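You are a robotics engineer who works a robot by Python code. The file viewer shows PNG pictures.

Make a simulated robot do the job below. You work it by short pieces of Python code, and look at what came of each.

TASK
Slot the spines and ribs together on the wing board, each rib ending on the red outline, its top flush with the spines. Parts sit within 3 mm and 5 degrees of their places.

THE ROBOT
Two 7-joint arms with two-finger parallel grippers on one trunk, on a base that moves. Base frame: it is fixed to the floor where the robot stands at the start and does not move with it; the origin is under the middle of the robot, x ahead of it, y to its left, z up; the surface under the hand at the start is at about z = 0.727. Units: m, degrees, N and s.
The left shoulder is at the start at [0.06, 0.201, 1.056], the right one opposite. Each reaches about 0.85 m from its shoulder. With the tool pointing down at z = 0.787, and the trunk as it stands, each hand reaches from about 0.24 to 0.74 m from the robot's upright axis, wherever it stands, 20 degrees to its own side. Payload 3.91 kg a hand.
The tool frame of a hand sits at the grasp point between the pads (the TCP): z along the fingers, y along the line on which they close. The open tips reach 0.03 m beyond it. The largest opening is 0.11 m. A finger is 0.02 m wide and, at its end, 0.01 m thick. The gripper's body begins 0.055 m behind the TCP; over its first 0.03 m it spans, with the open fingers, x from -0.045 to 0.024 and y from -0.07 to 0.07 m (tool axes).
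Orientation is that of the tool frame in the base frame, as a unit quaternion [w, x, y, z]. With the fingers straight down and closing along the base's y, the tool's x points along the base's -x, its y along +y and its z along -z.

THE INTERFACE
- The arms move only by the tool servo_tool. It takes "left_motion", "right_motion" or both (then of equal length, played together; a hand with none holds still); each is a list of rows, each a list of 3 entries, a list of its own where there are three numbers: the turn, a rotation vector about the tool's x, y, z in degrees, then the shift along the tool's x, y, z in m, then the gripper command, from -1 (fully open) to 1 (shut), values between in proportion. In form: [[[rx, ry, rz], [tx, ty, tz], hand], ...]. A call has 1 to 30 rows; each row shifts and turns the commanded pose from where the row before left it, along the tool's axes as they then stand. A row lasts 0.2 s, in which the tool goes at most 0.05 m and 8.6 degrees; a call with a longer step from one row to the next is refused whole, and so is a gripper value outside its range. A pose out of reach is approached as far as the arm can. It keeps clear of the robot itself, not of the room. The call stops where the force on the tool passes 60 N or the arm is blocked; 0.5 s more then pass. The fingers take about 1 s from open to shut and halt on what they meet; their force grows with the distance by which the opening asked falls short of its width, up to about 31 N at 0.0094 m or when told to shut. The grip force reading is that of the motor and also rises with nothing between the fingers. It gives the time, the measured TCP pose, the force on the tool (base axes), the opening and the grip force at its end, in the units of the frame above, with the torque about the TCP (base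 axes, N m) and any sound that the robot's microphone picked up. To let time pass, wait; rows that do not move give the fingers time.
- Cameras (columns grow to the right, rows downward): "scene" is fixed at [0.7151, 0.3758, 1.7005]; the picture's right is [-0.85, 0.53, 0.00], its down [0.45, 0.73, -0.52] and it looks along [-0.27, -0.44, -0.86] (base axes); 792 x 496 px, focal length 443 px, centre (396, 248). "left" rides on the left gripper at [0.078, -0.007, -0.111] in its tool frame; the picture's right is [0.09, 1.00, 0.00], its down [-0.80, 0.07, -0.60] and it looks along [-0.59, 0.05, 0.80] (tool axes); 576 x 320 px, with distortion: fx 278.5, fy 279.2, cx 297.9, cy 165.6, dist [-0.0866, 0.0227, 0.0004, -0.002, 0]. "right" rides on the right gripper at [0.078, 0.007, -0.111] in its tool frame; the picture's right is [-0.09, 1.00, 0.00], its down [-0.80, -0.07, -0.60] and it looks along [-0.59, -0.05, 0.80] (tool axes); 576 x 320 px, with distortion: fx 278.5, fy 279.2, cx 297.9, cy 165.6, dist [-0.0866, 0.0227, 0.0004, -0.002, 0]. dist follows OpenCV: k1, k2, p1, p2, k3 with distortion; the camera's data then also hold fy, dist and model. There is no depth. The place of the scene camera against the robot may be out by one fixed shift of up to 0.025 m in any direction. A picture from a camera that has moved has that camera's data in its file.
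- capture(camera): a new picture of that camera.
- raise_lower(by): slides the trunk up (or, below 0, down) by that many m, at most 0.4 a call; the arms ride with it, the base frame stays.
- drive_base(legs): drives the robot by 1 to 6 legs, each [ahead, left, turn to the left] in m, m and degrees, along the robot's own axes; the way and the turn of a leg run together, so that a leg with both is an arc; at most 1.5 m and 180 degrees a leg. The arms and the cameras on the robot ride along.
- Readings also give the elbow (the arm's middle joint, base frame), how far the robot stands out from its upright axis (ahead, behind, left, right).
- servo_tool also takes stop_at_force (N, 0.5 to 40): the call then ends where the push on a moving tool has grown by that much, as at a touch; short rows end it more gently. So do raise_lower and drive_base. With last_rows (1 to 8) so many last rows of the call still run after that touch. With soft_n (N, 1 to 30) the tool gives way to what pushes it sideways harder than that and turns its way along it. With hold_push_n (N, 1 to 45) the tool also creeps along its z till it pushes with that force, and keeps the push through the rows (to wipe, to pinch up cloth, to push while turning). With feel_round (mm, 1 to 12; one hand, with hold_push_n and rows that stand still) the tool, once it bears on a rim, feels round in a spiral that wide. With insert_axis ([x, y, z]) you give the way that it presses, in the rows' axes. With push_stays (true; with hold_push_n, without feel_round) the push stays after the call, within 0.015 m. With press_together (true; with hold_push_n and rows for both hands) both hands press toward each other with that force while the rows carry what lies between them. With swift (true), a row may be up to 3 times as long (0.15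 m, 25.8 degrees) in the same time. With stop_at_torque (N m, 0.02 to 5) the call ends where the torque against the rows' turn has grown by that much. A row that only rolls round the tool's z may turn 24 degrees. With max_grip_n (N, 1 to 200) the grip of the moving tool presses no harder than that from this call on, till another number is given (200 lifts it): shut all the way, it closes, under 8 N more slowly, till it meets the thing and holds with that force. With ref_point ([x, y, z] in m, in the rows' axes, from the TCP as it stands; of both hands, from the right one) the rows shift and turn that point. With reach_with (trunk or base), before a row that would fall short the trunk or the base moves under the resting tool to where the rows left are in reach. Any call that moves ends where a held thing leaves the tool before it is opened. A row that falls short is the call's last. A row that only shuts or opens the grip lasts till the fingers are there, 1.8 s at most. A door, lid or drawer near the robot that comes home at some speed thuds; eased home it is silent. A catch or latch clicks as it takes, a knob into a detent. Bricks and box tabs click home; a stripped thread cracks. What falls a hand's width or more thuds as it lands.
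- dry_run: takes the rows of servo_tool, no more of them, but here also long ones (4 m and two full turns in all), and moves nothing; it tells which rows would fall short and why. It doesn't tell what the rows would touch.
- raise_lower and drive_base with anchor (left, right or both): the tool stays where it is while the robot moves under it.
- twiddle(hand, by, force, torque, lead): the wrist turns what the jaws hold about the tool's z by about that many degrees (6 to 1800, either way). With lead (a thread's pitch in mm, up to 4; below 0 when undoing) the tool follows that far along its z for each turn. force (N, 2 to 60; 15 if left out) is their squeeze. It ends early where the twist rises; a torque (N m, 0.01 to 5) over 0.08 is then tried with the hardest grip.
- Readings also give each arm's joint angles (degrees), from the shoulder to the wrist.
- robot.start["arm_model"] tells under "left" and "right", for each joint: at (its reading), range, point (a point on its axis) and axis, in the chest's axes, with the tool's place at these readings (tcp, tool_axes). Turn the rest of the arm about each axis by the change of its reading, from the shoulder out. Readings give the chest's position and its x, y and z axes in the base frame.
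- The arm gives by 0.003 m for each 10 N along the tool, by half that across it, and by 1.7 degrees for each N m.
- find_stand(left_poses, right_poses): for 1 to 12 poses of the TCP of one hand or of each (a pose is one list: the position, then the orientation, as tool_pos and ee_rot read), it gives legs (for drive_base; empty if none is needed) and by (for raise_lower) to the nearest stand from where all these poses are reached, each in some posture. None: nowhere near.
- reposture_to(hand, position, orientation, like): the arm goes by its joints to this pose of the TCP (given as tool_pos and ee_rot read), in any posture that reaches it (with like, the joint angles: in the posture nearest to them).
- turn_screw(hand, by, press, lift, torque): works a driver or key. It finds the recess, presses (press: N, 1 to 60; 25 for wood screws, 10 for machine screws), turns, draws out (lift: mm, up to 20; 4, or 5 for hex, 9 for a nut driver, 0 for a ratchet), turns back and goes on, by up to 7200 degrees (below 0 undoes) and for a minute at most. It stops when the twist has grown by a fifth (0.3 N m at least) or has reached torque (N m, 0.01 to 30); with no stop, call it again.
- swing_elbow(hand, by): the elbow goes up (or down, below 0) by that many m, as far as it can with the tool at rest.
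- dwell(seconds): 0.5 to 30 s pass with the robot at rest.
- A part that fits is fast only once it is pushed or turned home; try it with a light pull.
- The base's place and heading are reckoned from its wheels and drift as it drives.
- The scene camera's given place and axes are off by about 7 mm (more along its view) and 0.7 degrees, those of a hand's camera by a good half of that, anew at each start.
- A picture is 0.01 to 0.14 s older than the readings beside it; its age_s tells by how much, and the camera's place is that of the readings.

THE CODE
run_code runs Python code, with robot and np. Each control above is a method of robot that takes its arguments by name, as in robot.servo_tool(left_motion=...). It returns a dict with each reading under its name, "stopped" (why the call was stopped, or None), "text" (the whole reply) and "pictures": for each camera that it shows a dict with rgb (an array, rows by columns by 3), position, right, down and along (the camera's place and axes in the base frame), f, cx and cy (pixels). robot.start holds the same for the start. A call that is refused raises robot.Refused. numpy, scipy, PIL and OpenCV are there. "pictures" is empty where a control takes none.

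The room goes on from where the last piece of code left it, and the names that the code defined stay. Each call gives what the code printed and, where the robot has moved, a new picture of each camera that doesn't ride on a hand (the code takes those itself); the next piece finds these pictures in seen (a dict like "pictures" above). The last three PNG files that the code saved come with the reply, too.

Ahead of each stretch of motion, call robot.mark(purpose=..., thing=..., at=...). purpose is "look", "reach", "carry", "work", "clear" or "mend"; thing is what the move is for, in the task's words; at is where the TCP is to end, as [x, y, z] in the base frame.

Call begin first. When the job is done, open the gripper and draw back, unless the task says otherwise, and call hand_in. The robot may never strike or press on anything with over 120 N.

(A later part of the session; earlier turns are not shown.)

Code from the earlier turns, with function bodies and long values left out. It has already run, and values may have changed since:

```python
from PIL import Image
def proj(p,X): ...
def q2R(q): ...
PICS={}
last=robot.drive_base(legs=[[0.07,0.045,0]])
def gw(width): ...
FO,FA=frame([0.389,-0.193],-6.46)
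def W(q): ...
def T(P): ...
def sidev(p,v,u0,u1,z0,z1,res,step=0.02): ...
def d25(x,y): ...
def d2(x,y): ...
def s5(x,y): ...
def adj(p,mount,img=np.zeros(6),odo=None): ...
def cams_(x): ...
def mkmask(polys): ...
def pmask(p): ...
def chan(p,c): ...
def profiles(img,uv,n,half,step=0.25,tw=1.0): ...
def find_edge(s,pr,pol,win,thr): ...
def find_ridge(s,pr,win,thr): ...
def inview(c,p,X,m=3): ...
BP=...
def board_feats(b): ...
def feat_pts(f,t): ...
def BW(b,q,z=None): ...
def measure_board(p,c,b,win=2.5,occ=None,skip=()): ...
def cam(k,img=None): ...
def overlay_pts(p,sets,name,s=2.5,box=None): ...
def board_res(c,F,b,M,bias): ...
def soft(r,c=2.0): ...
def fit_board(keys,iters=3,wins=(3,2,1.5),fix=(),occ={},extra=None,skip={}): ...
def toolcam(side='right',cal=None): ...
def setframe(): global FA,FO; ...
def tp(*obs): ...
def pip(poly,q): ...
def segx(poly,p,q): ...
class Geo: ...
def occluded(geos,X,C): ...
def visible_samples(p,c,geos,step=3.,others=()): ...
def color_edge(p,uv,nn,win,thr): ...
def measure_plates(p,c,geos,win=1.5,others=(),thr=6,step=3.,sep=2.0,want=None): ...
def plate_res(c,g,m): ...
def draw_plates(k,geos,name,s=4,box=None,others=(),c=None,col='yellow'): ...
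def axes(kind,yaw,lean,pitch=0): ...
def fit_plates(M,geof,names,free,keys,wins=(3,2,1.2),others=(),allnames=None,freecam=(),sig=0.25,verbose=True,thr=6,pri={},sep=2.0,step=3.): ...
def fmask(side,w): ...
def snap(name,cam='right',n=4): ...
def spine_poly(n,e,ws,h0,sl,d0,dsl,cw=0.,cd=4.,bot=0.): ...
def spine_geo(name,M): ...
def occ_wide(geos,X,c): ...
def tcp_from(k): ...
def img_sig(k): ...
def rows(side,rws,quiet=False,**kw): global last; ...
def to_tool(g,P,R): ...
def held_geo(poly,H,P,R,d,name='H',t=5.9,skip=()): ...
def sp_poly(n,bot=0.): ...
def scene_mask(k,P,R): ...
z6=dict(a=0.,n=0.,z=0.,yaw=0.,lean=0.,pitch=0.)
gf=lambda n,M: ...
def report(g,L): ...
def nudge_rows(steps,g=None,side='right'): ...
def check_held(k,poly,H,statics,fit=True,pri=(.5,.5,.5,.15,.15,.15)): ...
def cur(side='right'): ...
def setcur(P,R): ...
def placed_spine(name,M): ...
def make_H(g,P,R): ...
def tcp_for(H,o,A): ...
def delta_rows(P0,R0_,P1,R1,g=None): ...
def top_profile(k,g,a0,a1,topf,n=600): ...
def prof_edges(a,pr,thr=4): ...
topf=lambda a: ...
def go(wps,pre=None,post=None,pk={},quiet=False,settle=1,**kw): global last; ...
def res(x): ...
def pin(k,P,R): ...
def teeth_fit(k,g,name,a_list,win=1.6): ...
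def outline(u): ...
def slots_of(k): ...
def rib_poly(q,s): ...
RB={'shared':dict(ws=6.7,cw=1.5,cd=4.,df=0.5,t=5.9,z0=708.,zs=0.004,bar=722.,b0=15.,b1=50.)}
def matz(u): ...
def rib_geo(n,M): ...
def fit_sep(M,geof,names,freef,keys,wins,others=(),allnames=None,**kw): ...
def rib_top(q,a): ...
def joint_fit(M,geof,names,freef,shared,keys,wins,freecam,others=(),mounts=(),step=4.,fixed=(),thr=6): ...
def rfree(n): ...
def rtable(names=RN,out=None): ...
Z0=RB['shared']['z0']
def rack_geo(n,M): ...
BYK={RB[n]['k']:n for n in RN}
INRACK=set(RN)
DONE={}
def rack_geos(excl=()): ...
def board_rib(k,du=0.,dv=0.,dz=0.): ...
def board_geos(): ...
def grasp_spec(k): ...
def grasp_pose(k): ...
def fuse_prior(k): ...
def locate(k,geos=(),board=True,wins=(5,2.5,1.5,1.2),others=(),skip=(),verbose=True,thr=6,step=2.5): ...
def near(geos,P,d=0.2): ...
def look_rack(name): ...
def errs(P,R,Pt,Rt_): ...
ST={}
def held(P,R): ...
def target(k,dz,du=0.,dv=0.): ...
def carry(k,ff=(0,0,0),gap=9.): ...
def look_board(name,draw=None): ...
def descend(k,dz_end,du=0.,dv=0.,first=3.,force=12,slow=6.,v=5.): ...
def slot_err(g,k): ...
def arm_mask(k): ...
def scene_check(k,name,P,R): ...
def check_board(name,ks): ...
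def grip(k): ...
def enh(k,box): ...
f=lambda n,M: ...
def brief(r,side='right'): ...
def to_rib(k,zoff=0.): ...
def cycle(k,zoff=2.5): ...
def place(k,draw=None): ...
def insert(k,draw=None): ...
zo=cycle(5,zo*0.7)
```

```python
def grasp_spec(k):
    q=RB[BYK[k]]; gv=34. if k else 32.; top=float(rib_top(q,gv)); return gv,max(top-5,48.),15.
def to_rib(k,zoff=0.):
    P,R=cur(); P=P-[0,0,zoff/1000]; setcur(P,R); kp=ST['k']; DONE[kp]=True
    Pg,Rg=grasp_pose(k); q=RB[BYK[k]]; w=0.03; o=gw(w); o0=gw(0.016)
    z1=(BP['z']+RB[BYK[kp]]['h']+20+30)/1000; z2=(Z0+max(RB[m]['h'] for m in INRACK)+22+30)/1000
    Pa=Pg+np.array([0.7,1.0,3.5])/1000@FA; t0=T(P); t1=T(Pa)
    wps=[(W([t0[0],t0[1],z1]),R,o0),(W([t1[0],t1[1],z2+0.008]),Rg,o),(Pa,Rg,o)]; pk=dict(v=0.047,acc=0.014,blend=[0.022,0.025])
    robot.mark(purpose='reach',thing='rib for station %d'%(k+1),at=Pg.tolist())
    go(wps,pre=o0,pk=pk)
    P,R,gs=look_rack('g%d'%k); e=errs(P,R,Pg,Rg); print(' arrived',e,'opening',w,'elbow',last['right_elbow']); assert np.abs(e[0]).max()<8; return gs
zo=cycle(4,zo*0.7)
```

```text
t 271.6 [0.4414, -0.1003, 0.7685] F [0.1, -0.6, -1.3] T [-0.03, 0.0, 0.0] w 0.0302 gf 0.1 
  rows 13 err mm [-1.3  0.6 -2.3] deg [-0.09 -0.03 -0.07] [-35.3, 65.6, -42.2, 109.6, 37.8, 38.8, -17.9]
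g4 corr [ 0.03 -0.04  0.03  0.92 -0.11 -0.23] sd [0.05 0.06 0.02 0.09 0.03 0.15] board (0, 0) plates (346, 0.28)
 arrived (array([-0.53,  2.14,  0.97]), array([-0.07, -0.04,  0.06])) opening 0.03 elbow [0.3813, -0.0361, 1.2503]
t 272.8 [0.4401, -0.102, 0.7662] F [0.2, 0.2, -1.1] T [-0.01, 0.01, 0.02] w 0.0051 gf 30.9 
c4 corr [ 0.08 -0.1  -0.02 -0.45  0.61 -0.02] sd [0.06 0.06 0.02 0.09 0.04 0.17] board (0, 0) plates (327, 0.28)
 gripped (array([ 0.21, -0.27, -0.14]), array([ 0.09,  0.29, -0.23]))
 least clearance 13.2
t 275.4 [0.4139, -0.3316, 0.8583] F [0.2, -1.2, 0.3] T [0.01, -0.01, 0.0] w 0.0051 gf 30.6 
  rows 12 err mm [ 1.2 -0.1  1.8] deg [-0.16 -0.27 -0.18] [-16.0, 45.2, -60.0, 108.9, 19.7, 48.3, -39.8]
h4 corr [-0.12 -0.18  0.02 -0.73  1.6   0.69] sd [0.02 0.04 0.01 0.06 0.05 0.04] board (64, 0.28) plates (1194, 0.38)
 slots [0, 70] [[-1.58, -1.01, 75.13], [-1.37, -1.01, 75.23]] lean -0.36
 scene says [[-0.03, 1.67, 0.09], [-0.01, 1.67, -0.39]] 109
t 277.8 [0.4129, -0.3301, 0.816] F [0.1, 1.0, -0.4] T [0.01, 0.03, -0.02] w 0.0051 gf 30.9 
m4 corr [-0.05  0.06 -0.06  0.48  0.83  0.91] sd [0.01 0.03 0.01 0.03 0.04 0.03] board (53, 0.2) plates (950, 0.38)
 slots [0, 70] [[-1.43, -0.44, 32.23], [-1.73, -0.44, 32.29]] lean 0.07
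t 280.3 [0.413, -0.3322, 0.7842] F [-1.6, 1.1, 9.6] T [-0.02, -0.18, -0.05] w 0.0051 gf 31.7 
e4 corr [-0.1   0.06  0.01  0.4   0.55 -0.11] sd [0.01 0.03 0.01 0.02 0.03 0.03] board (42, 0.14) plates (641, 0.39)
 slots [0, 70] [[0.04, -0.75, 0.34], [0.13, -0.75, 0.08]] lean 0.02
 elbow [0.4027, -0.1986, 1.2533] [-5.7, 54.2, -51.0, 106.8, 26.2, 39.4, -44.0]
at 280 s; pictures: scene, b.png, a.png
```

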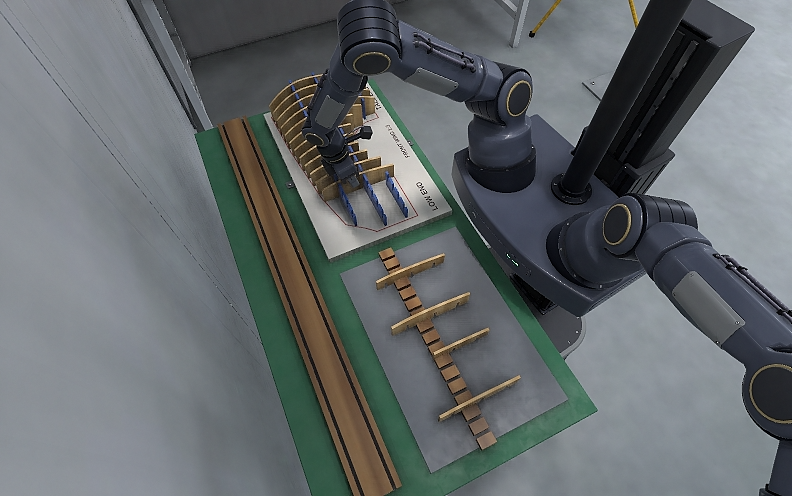

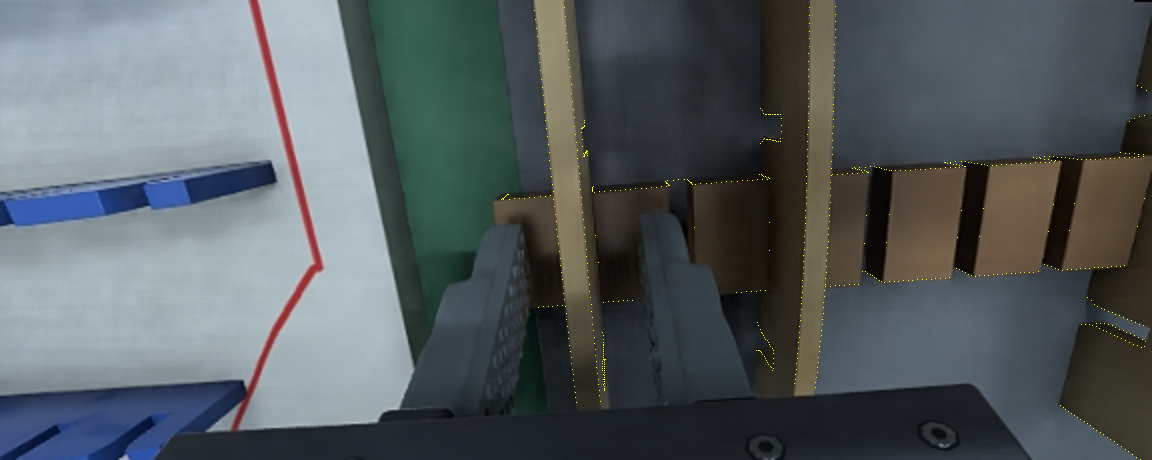

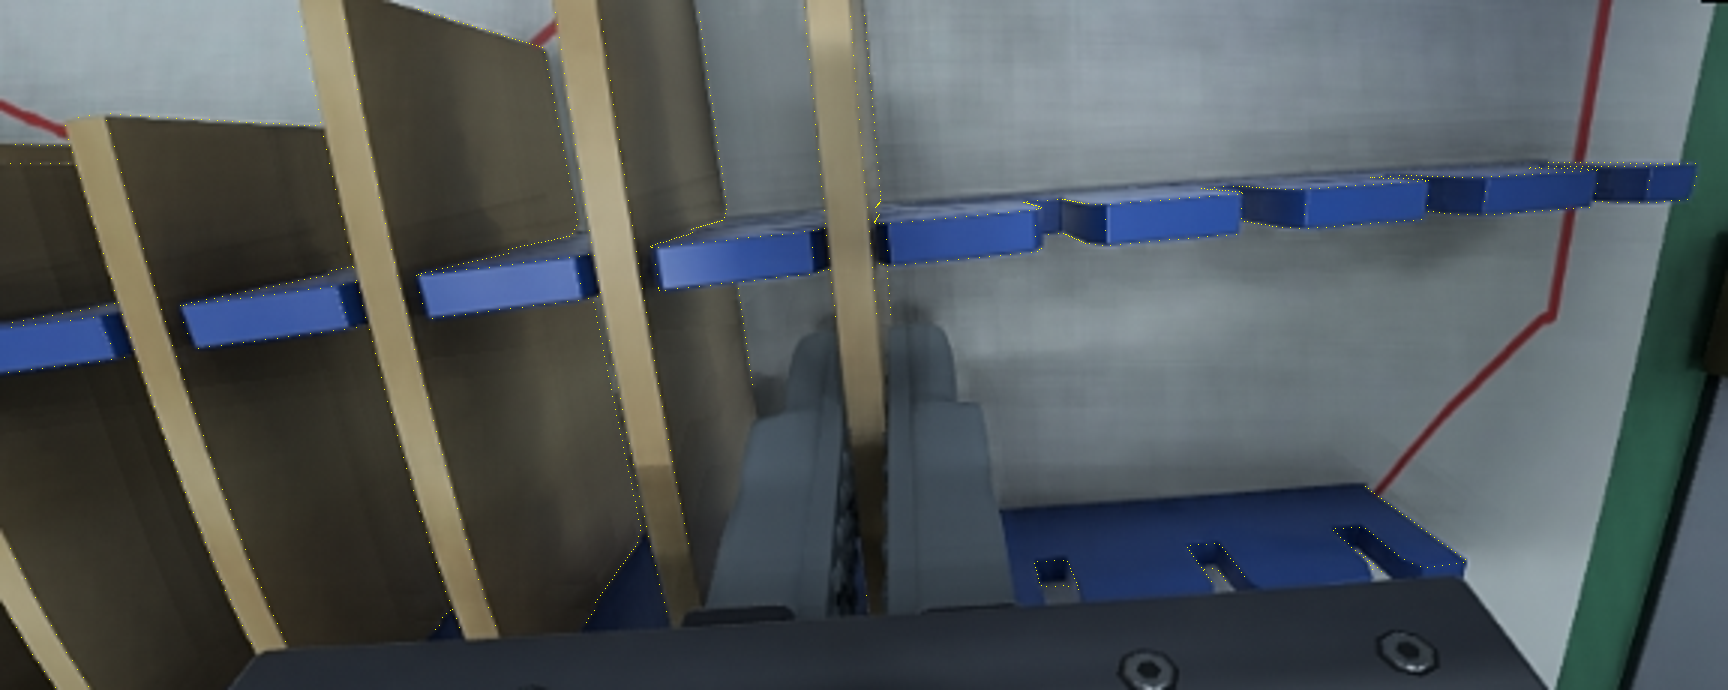

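```python
zo=cycle(3,zo*0.7)
```

```text
t 285.0 [0.4604, 0.0791, 0.7649] F [0.6, -0.8, -0.6] T [0.0, -0.02, 0.0] w 0.0302 gf 0.1 
  rows 17 err mm [-1.4 -0.2 -1. ] deg [-0.09 -0.02  0.05] [-51.9, 76.6, -37.4, 91.8, 41.1, 49.9, 6.5]
g3 corr [-0.08  0.02  0.01  0.09 -0.52  0.77] sd [0.02 0.05 0.01 0.05 0.03 0.04] board (0, 0) plates (533, 0.29)
 arrived (array([-0.33,  1.95,  3.83]), array([-0.17, -0.07,  0.15])) opening 0.03 elbow [0.3338, 0.0624, 1.2204]
t 286.7 [0.4587, 0.0775, 0.762] F [-0.8, 0.0, 2.4] T [0.03, 0.08, 0.07] w 0.0049 gf 31.2 
c3 corr [-0.2   0.04  0.06 -0.23  0.83  0.6 ] sd [0.04 0.05 0.02 0.05 0.06 0.05] board (0, 0) plates (488, 0.32)
 gripped (array([ 0.6 , -0.4 , -0.08]), array([ 0.08, -0.19, -0.24]))
 least clearance 13.3
t 289.9 [0.4177, -0.3005, 0.8439] F [-0.1, 0.2, -1.2] T [0.04, -0.02, 0.03] w 0.0049 gf 30.9 
  rows 15 err mm [ 1.9  0.4 -2.8] deg [0.16 0.24 0.1 ] [-17.5, 46.5, -56.4, 111.0, 20.9, 45.4, -36.9]
h3 corr [-0.1   0.04 -0.04  0.34  1.06  0.23] sd [0.02 0.04 0.01 0.06 0.04 0.04] board (54, 0.15) plates (1061, 0.29)
 slots [-60, 0, 70] [[-0.51, 0.34, 65.02], [-0.6, 0.34, 65.14], [-0.7, 0.34, 65.29]] lean 0.21
 scene says [[0.07, 0.9, 0.8], [0.05, 0.9, 0.6], [0.03, 0.9, 0.36]] 72
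t 291.9 [0.417, -0.2999, 0.8103] F [0.9, 0.1, -1.1] T [0.01, -0.02, 0.01] w 0.0049 gf 30.6 
m3 corr [-0.01 -0.01 -0.03  0.13  0.94 -0.22] sd [0.02 0.04 0.01 0.04 0.03 0.03] board (42, 0.12) plates (859, 0.38)
 slots [-60, 0, 70] [[-0.82, 0.19, 30.98], [-0.91, 0.19, 31.04], [-1.01, 0.19, 31.11]] lean 0.12
t 294.4 [0.4165, -0.3012, 0.7779] F [2.2, -0.8, 2.7] T [0.01, 0.24, -0.06] w 0.0049 gf 30.6 
e3 corr [-0.03  0.22 -0.11  0.24  1.43 -0.26] sd [0.02 0.04 0.02 0.02 0.03 0.03] board (36, 0.31) plates (566, 0.41)
 slots [-60, 0, 70] [[-0.24, -0.51, 0.19], [-0.25, -0.51, -0.05], [-0.26, -0.51, -0.32]] lean 0.1
 elbow [0.4077, -0.1792, 1.2565] [-9.2, 54.9, -49.0, 109.4, 26.8, 37.1, -40.4]
at 294 s; pictures: scene, b.png, a.png
```

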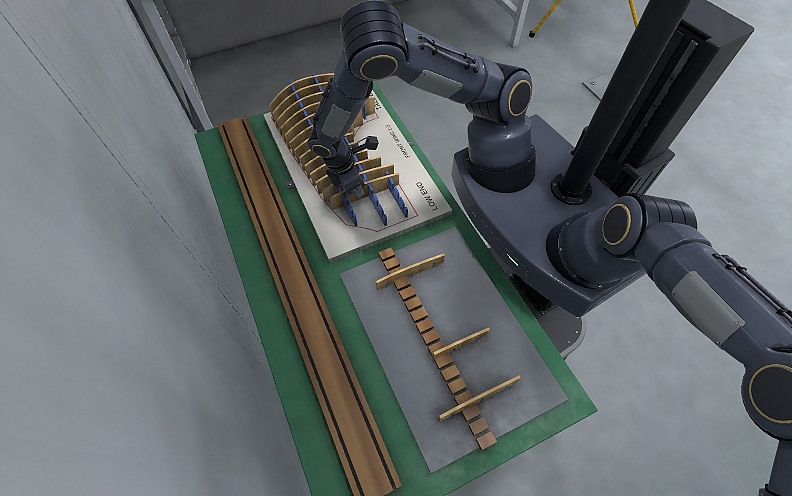

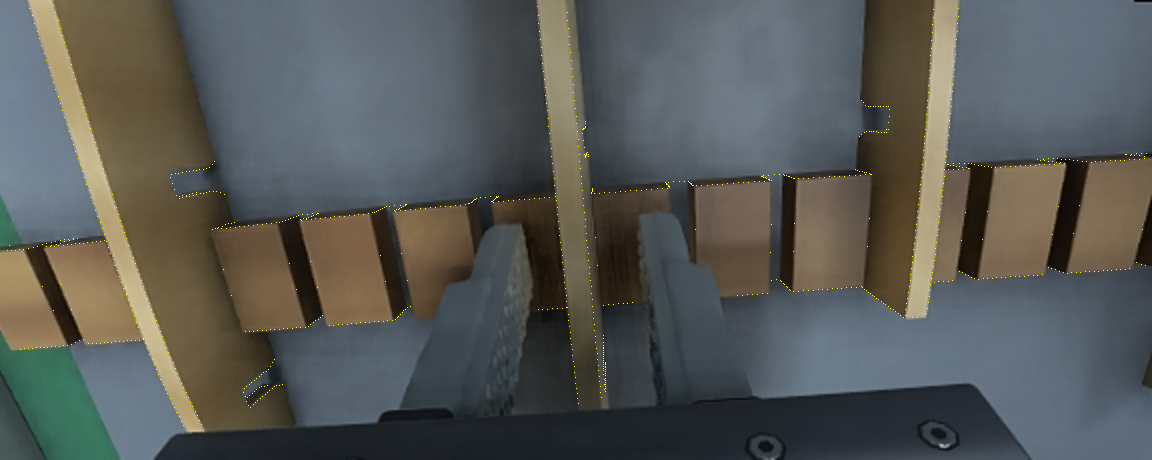

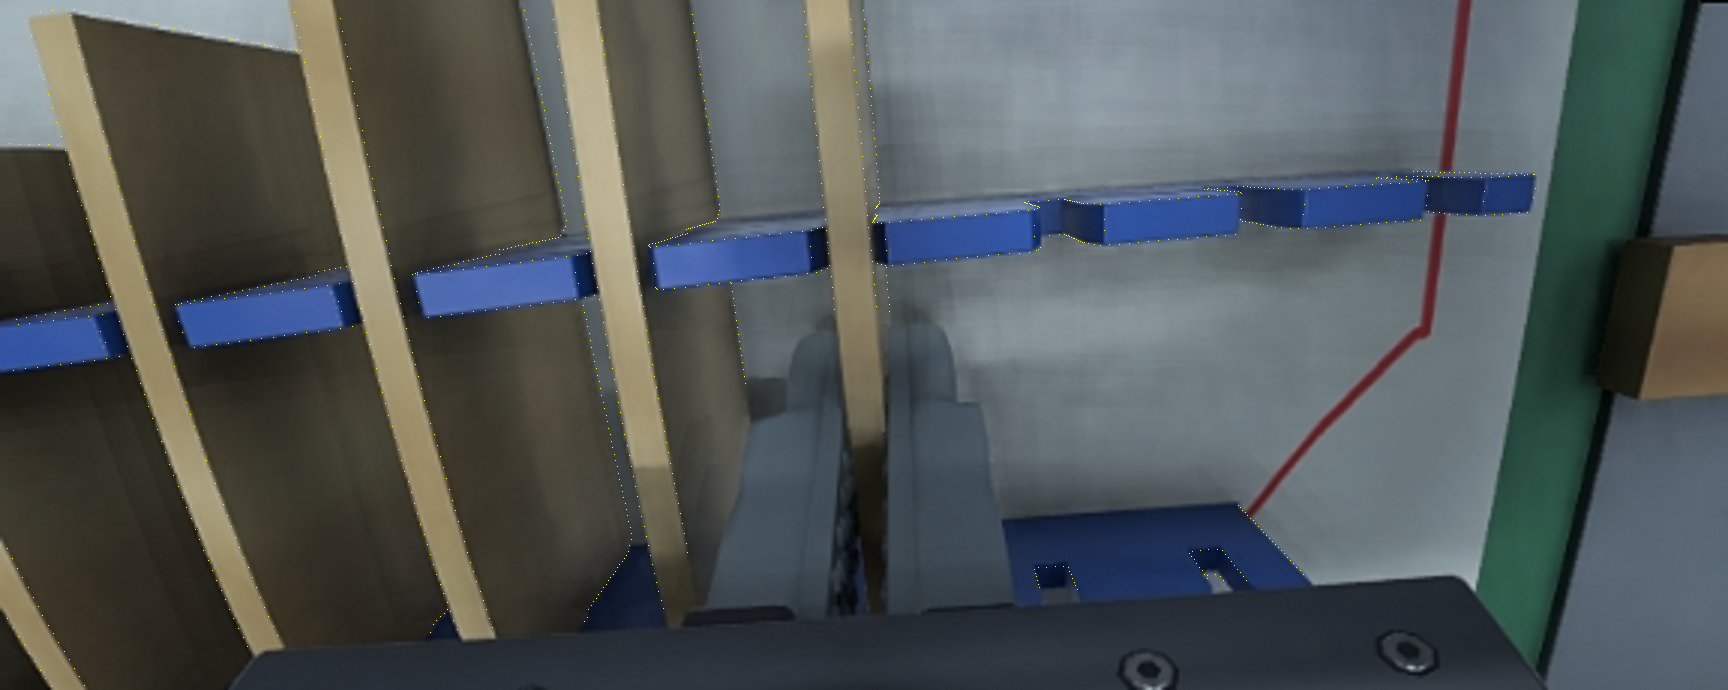

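```python
zo=cycle(2,1.5)
```

```text
t 299.6 [0.4832, 0.2857, 0.7596] F [0.7, 1.1, -0.4] T [0.03, -0.02, -0.01] w 0.0291 gf 0.1 
  rows 20 err mm [ 0.6  0.  -4.6] deg [ 0.03 -0.11  0.17] [-56.9, 96.2, -36.4, 46.4, 40.1, 70.2, 36.9]
g2 corr [ 0.02 -0.09 -0.   -0.12 -0.57 -0.51] sd [0.05 0.06 0.02 0.06 0.04 0.12] board (0, 0) plates (351, 0.24)
 arrived (array([ 3.01,  0.6 , -0.96]), array([ 0.15, -0.04,  0.22])) opening 0.03 elbow [0.3161, 0.1164, 1.1201]
t 300.7 [0.4837, 0.2877, 0.7622] F [-0.5, -0.4, 0.7] T [0.04, -0.05, -0.03] w 0.0052 gf 30.8 
c2 corr [ 0.07 -0.06  0.09 -0.69 -0.02 -0.11] sd [0.05 0.06 0.02 0.06 0.05 0.13] board (0, 0) plates (338, 0.22)
 gripped (array([-0.03,  0.22,  1.5 ]), array([ 0.16, -0.13, -0.24]))
 least clearance 13.1
t 304.7 [0.425, -0.2664, 0.8413] F [1.0, -1.0, -0.1] T [-0.01, -0.02, 0.01] w 0.0052 gf 30.8 
  rows 19 err mm [-0.8  3.3 -0. ] deg [-0.14  0.    0.13] [-22.0, 48.0, -54.9, 112.3, 22.0, 44.7, -32.0]
h2 corr [-0.08 -0.08 -0.05  0.37  1.09 -0.88] sd [0.02 0.04 0.02 0.06 0.05 0.05] board (45, 0.27) plates (984, 0.32)
 slots [-60, 0, 70] [[-3.71, 3.63, 62.07], [-3.76, 3.63, 62.03], [-3.81, 3.63, 61.98]] lean -0.04
 scene says [[0.03, 0.13, 0.42], [0.02, 0.13, 0.19], [-0.0, 0.13, -0.08]] 56
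t 306.6 [0.4213, -0.2688, 0.8097] F [0.4, 0.1, -0.5] T [-0.01, -0.03, 0.01] w 0.0052 gf 30.9 
m2 corr [-0.09  0.07 -0.08  0.36  0.26 -0.3 ] sd [0.02 0.04 0.02 0.04 0.04 0.04] board (41, 0.27) plates (789, 0.37)
 slots [-60, 0, 70] [[-0.27, -0.04, 31.61], [-0.29, -0.04, 31.41], [-0.31, -0.04, 31.18]] lean 0.01
t 309.0 [0.4202, -0.2702, 0.7796] F [-1.1, 0.5, 11.9] T [0.01, -0.19, 0.01] w 0.0052 gf 30.6 
e2 corr [-0.11 -0.03 -0.    1.11  1.09 -0.58] sd [0.02 0.04 0.02 0.03 0.03 0.03] board (36, 0.31) plates (546, 0.38)
 slots [-60, 0, 70] [[0.55, -0.24, 0.05], [0.5, -0.24, 0.02], [0.45, -0.24, -0.0]] lean 0.02
 elbow [0.4045, -0.1612, 1.2591] [-13.1, 55.7, -47.6, 110.9, 27.3, 36.3, -36.2]
at 309 s; pictures: scene, b.png, a.png
```

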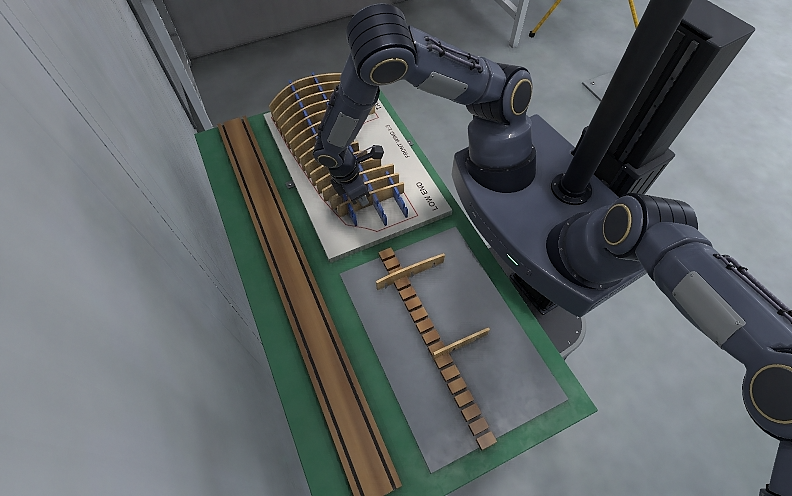

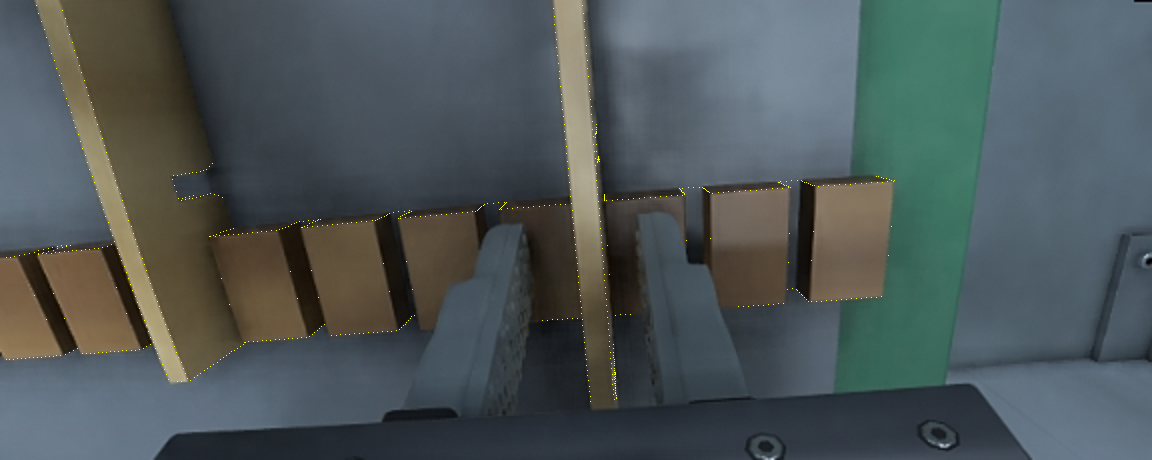

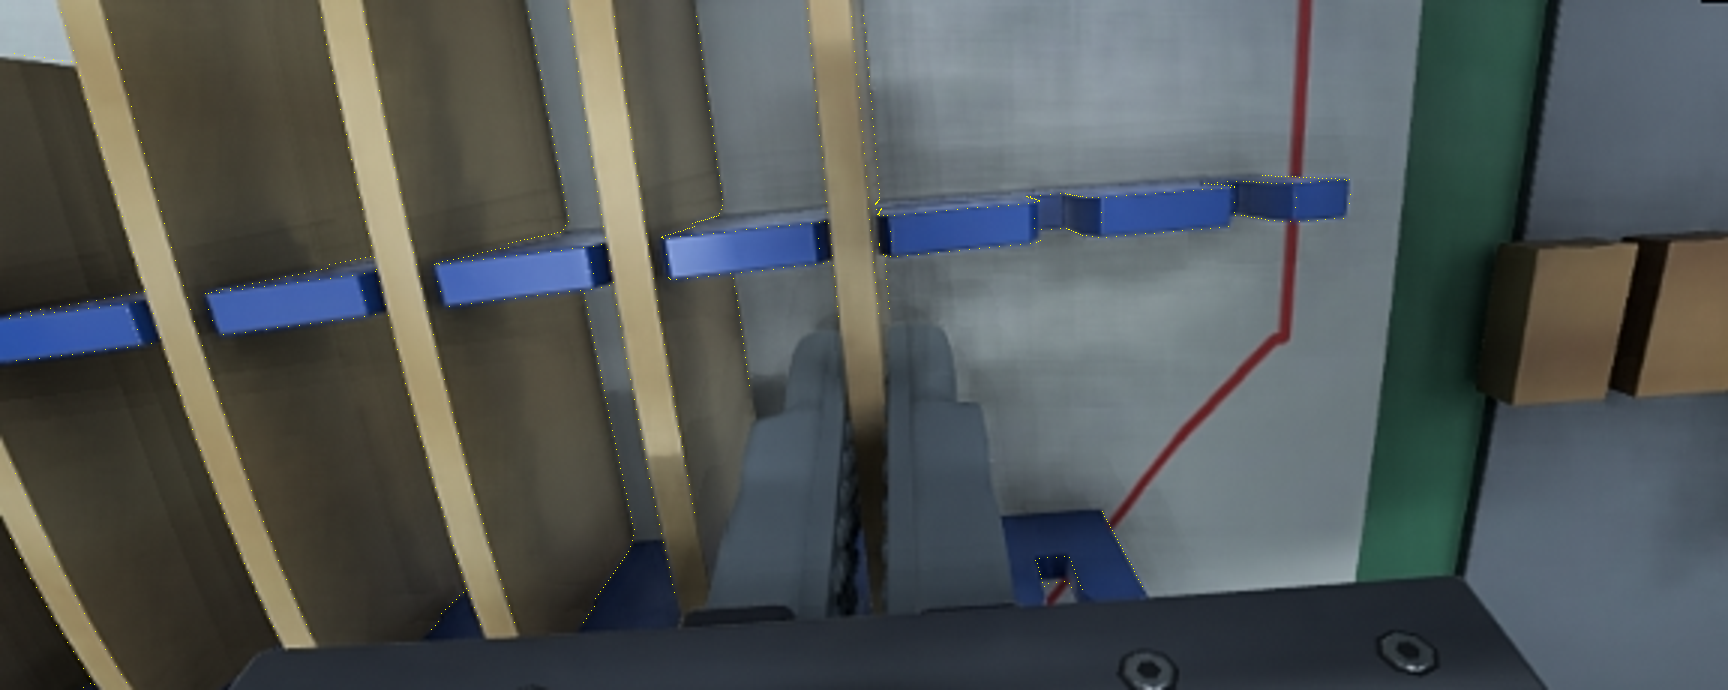

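```python
zo=cycle(1,3.5)
```

```text
t 313.1 [0.4453, -0.0412, 0.7656] F [1.1, -0.3, 0.1] T [-0.01, 0.0, 0.0] w 0.0302 gf 0.0 
  rows 12 err mm [-0.4 -2.5  1.5] deg [-0.21  0.09  0.03] [-40.3, 67.7, -38.0, 106.4, 36.9, 39.9, -8.3]
g1 corr [ 0.12 -0.04  0.07 -0.68 -0.27  0.61] sd [0.06 0.07 0.02 0.07 0.05 0.17] board (0, 0) plates (288, 0.27)
 arrived (array([ 1.3 , -2.24,  5.75]), array([-0.17,  0.18,  0.12])) opening 0.03 elbow [0.3684, -0.0107, 1.2472]
t 314.3 [0.4468, -0.0412, 0.7596] F [0.1, -0.1, -0.4] T [-0.02, -0.01, 0.0] w 0.0053 gf 30.5 
c1 corr [ 0.08 -0.04  0.02  0.42  0.1   0.1 ] sd [0.06 0.07 0.02 0.06 0.05 0.16] board (0, 0) plates (265, 0.22)
 gripped (array([ 0.12,  0.75, -0.45]), array([ 0.24, -0.19, -0.4 ]))
 least clearance 13.2
t 316.7 [0.4274, -0.2355, 0.834] F [-1.0, 0.5, 0.1] T [-0.02, 0.02, 0.05] w 0.0053 gf 30.9 
  rows 11 err mm [ 0.2  1.8 -0.4] deg [-0.1  -0.02 -0.1 ] [-24.8, 49.9, -52.8, 113.4, 23.8, 43.3, -28.9]
h1 corr [-0.09  0.08 -0.04  1.07  0.31 -0.71] sd [0.02 0.04 0.02 0.07 0.05 0.05] board (44, 0.25) plates (938, 0.34)
 slots [-60, 0, 70] [[-1.28, 2.53, 56.86], [-1.22, 2.53, 56.69], [-1.16, 2.53, 56.49]] lean -0.12
 scene says [[0.03, -1.47, 0.68], [0.01, -1.47, 0.35], [-0.0, -1.47, -0.02]] 35
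Traceback (most recent call last):
  File "code79", line 1, in <module>
    zo=cycle(1,3.5)
  File "code70", line 14, in cycle
    gs=to_rib(k,zoff); draw_plates('g%d'%k,gs,'b.png',2,(0,0,576,230)); grip(k); return place(k,'a.png')
                                                                                        ~~~~~^^^^^^^^^^^
  File "code73", line 6, in place
    d=scene_check(k,'Sh%d'%k,P,R); assert np.abs(d-[0,0.5,0]).max()<1.8,'slipped?'
                                          ^^^^^^^^^^^^^^^^^^^^^^^^^^^^^
AssertionError: slipped?
at 317 s; pictures: scene, b.png
```

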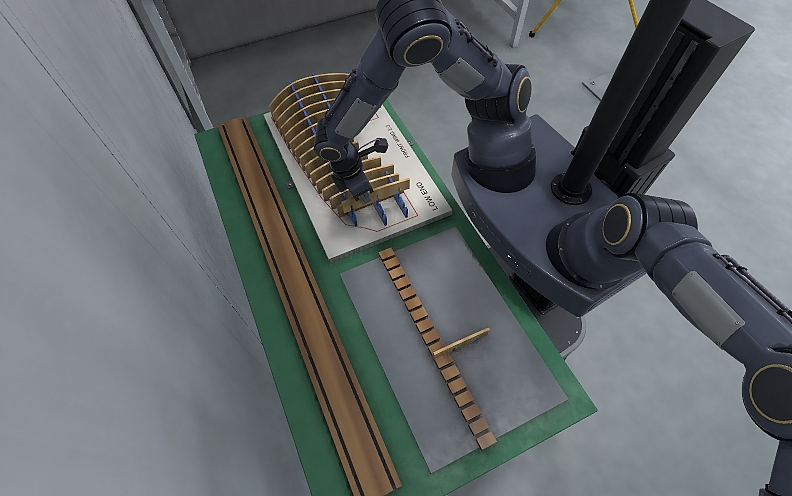

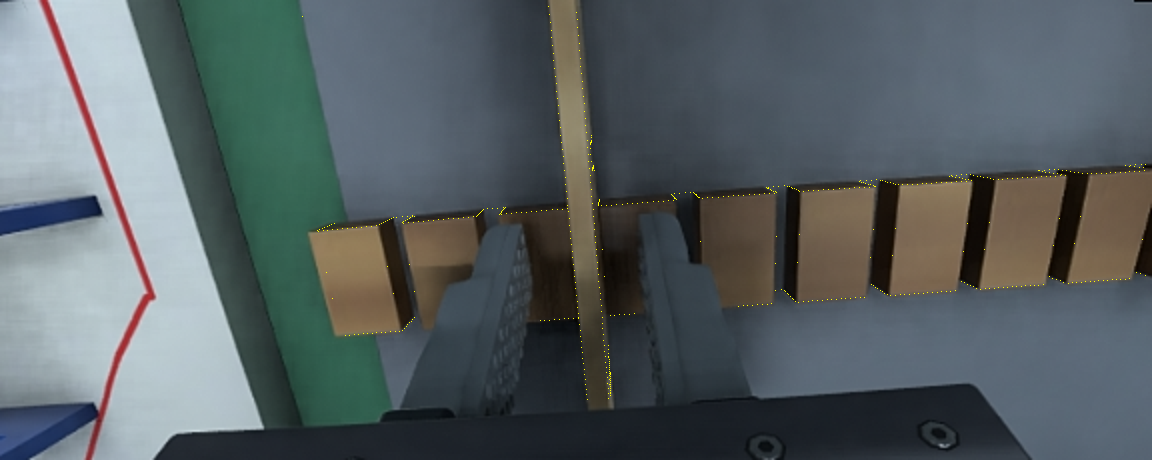

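```python
P,R=cur()
p=dict(PICS['Sh1']); m=PICS['Sh1']['mask']; PICS['Sh1']['mask']=np.zeros_like(m)
im1=draw_plates('Sh1',[held(P,R)],None,14,(335,165,425,215),others=board_geos()); PICS['Sh1']['mask']=m
im1.save('a.png')
Image.fromarray(np.hstack([enh(p+'1',(272,20,305,125)) for p in 'ch'])).save('b.png')
draw_plates('h1',near(board_geos(),P)+[held(P,R)],'c.png',3,(0,0,576,230));
```

```text
at 317 s; pictures: a.png, b.png, c.png
```

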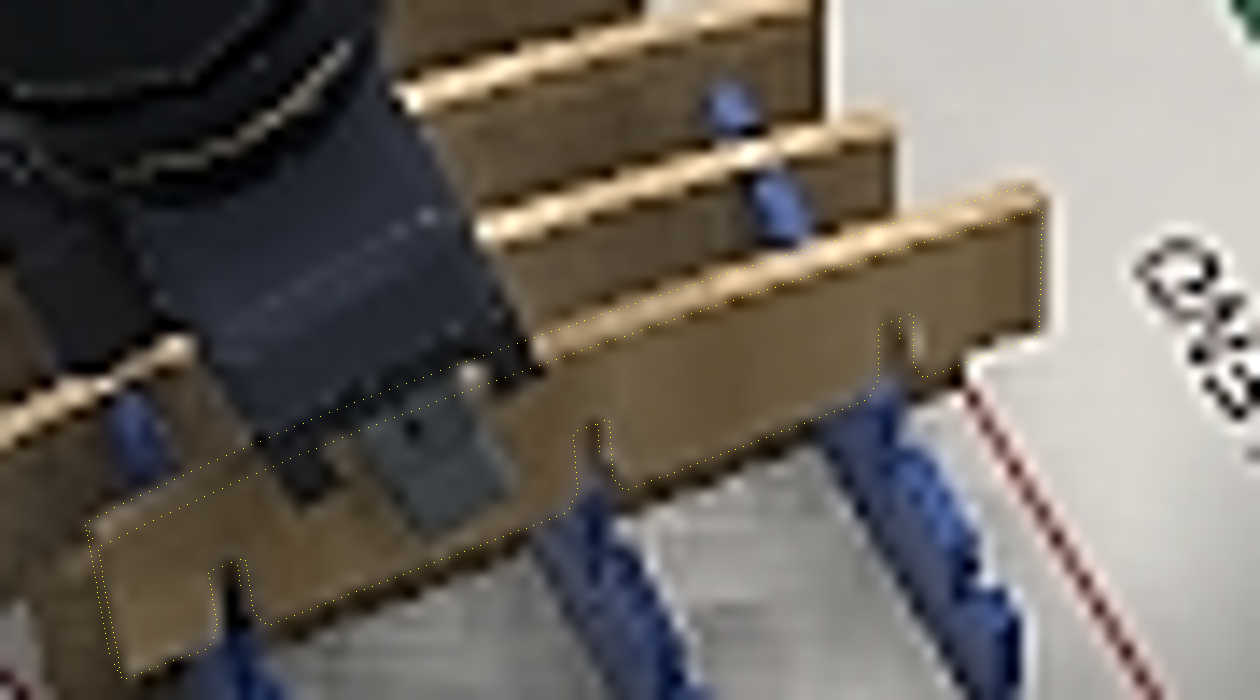

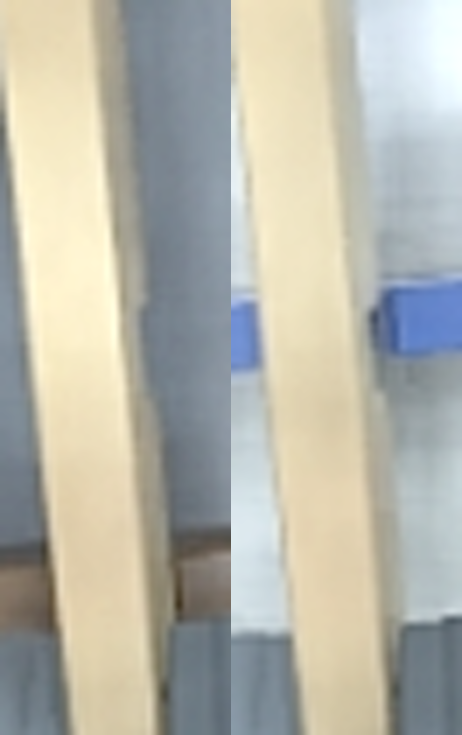

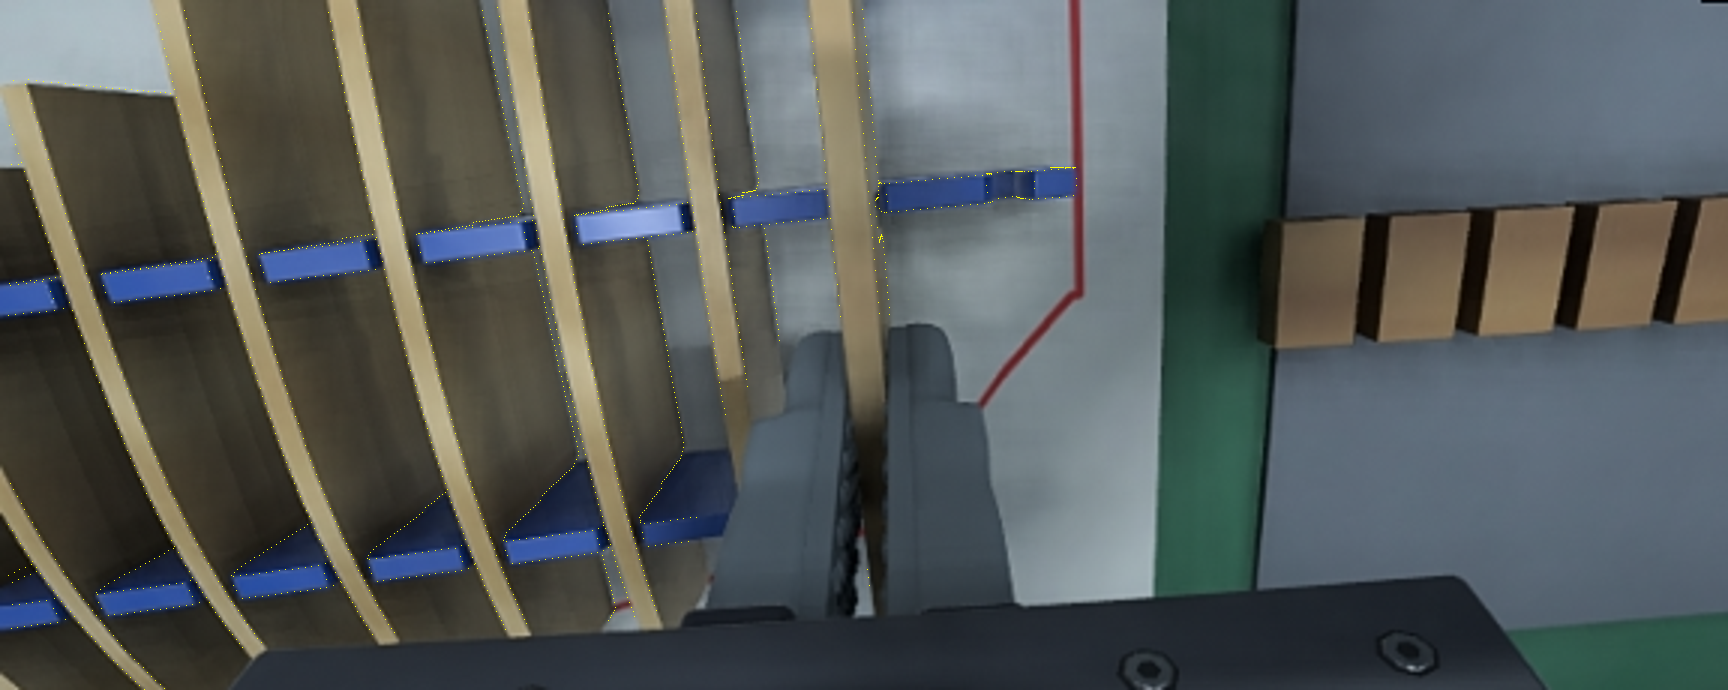

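```python
g=held(P,R); print(proj(cam('h1'),g.w([[-5.4,3,0],[5.4,3,0]])), RB['r13']['v'])
ST['H']=to_tool(held_geo(ST['poly'],ST['H'],P,R,dict(z6,a=-1.1)),P,R)
zo=insert(1,'a.png')
```

```text
[[292.3264  61.479 ]
 [293.9731  80.2376]] 0.6375608379864092
t 318.5 [0.4258, -0.2362, 0.8033] F [0.5, 0.2, -0.5] T [-0.04, 0.0, 0.01] w 0.0053 gf 30.8 
m1 corr [-0.12 -0.01 -0.02  1.33  0.41 -0.08] sd [0.02 0.04 0.02 0.05 0.04 0.05] board (37, 0.26) plates (695, 0.42)
 slots [-60, 0, 70] [[-0.91, -0.12, 26.3], [-0.88, -0.12, 26.39], [-0.85, -0.12, 26.5]] lean 0.33
t 321.5 [0.4268, -0.237, 0.7768] F [0.9, 0.2, 0.8] T [-0.02, -0.02, 0.0] w 0.0053 gf 31.1 !! stopped in row 10 (right hand): the force on the tool changed by as much as was asked; the commanded pose now lies on the row's line, as far along as the tool got
e1 corr [-0.12 -0.19  0.03 -0.51  1.07  0.19] sd [0.02 0.04 0.02 0.03 0.03 0.04] board (34, 0.17) plates (517, 0.35)
 slots [-60, 0, 70] [[-0.21, 0.23, -0.07], [-0.26, 0.23, -0.09], [-0.32, 0.23, -0.11]] lean -0.25
 elbow [0.4018, -0.1439, 1.2589] [-17.0, 56.8, -45.6, 111.6, 27.5, 35.7, -31.1]
at 322 s; pictures: scene, a.png
```

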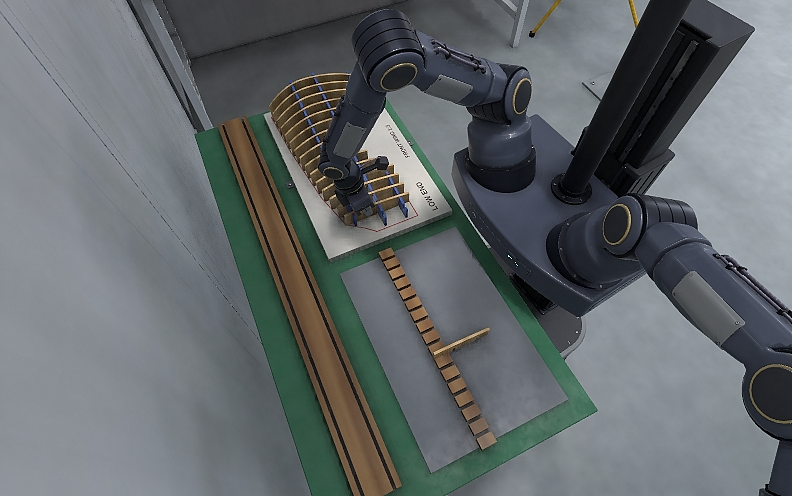

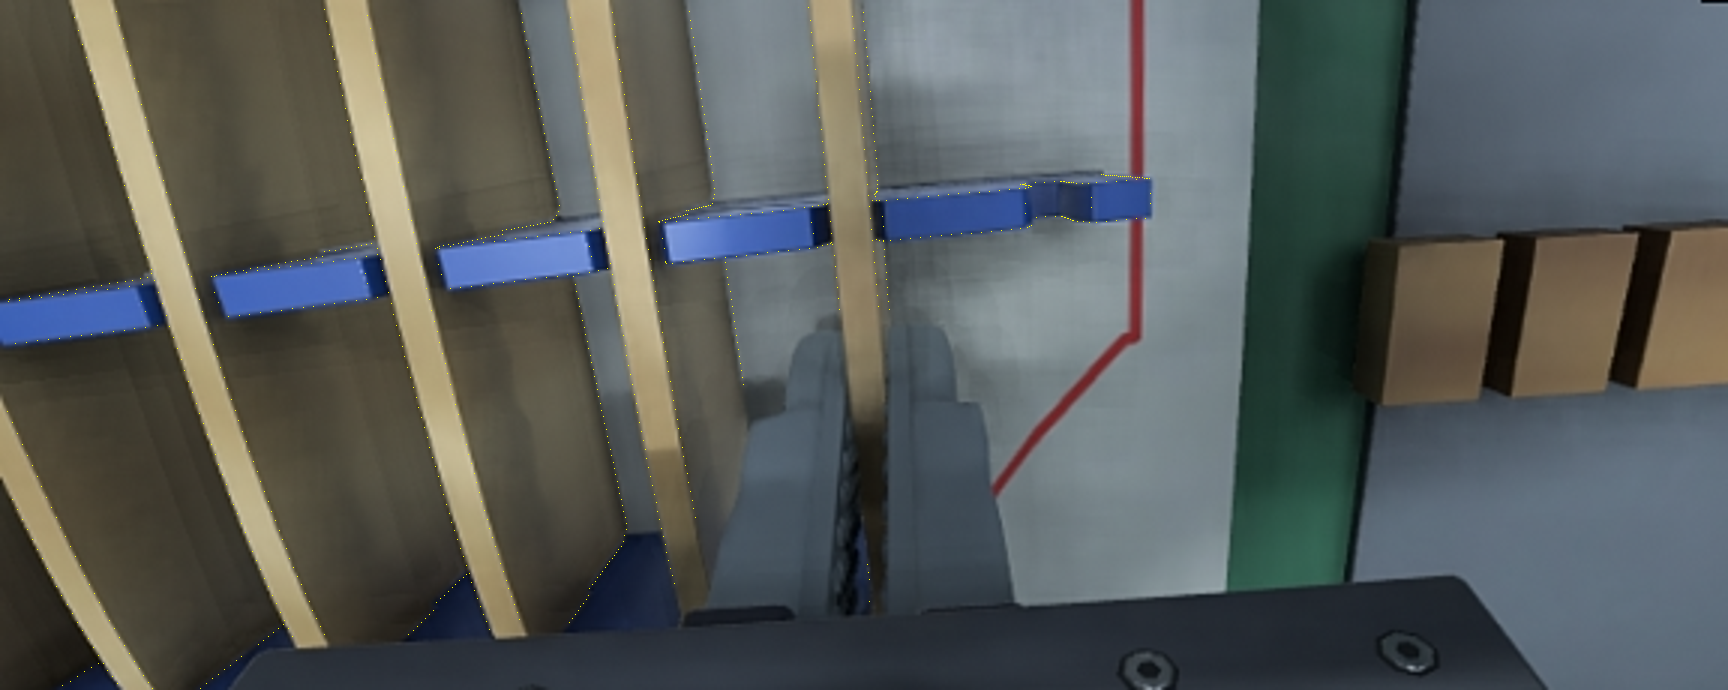

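```python
def place(k,draw=None):
    Hk=RB[BYK[k]]['h']
    carry(k,ff=(0,-1,0),gap=13.); P,R,g=look_board('h%d'%k); e0=slot_err(g,k)
    assert np.abs(e0[:,:2]).max()<8 and e0[:,2].min()>Hk+1, 'hover off'
    d=scene_check(k,'Sh%d'%k,P,R); assert np.abs(d).max()<2.3,'slipped?'
    return insert(k,draw)
zo=cycle(0,zo)
```

```text
t 325.6 [0.4655, 0.1686, 0.765] F [-0.6, 0.8, 0.4] T [0.02, 0.0, -0.02] w 0.0294 gf 0.0 
  rows 16 err mm [-0.8 -2.5  0.9] deg [ 0.03 -0.13  0.06] [-56.2, 82.6, -34.5, 77.6, 39.1, 55.9, 20.4]
g0 corr [-0.04 -0.12 -0.01  0.87  0.51  0.04] sd [0.03 0.07 0.01 0.06 0.04 0.09] board (0, 0) plates (389, 0.22)
 arrived (array([-0.73, -0.85,  4.73]), array([ 0.14, -0.16,  0.09])) opening 0.03 elbow [0.3176, 0.0904, 1.1953]
t 326.6 [0.4681, 0.1687, 0.7602] F [-0.4, 0.4, -0.1] T [0.03, -0.04, -0.02] w 0.0049 gf 31.1 
c0 corr [-0.11 -0.07 -0.01 -0.06 -0.08  0.06] sd [0.03 0.07 0.01 0.06 0.05 0.09] board (0, 0) plates (369, 0.21)
 gripped (array([-0.06,  1.06, -0.62]), array([-0.02,  0.1 ,  0.06]))
 least clearance 13.0
t 330.1 [0.4276, -0.2064, 0.8296] F [1.0, 0.2, -0.2] T [-0.03, 0.04, 0.02] w 0.0049 gf 31.5 
  rows 15 err mm [1.8 1.5 0.5] deg [-0.08  0.21 -0.01] [-27.0, 50.6, -49.7, 114.3, 23.8, 42.1, -24.4]
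h0 corr [-0.1  -0.22  0.05 -0.49  0.52 -0.17] sd [0.03 0.04 0.02 0.07 0.05 0.07] board (45, 0.12) plates (904, 0.36)
 slots [-60, 0] [[1.65, 0.79, 51.69], [1.61, 0.79, 51.81]] lean 0.13
 scene says [[0.06, 0.2, 0.87], [0.04, 0.2, 0.56]] 12
t 332.1 [0.4255, -0.2048, 0.8025] F [0.7, 0.0, 0.4] T [-0.01, -0.02, -0.02] w 0.0049 gf 31.1 
m0 corr [-0.01 -0.15  0.01  0.52  0.6  -0.69] sd [0.03 0.04 0.02 0.06 0.04 0.06] board (37, 0.12) plates (683, 0.46)
 slots [-60, 0] [[0.12, -1.45, 24.37], [0.08, -1.45, 24.44]] lean 0.21
t 334.6 [0.4291, -0.2038, 0.7768] F [0.2, -0.2, 1.9] T [-0.02, -0.1, 0.01] w 0.0049 gf 30.7 !! stopped in row 9 (right hand): the force on the tool changed by as much as was asked; the commanded pose now lies on the row's line, as far along as the tool got
e0 corr [ 0.08 -0.19  0.12 -1.56  0.21  0.54] sd [0.03 0.04 0.02 0.05 0.03 0.05] board (31, 0.07) plates (481, 0.31)
 slots [-60, 0] [[-0.36, -0.0, 0.28], [-0.49, -0.0, 0.35]] lean -0.08
 elbow [0.3978, -0.1233, 1.2634] [-20.6, 57.4, -43.4, 112.6, 27.1, 35.1, -25.9]
at 335 s; pictures: scene, b.png, a.png
```

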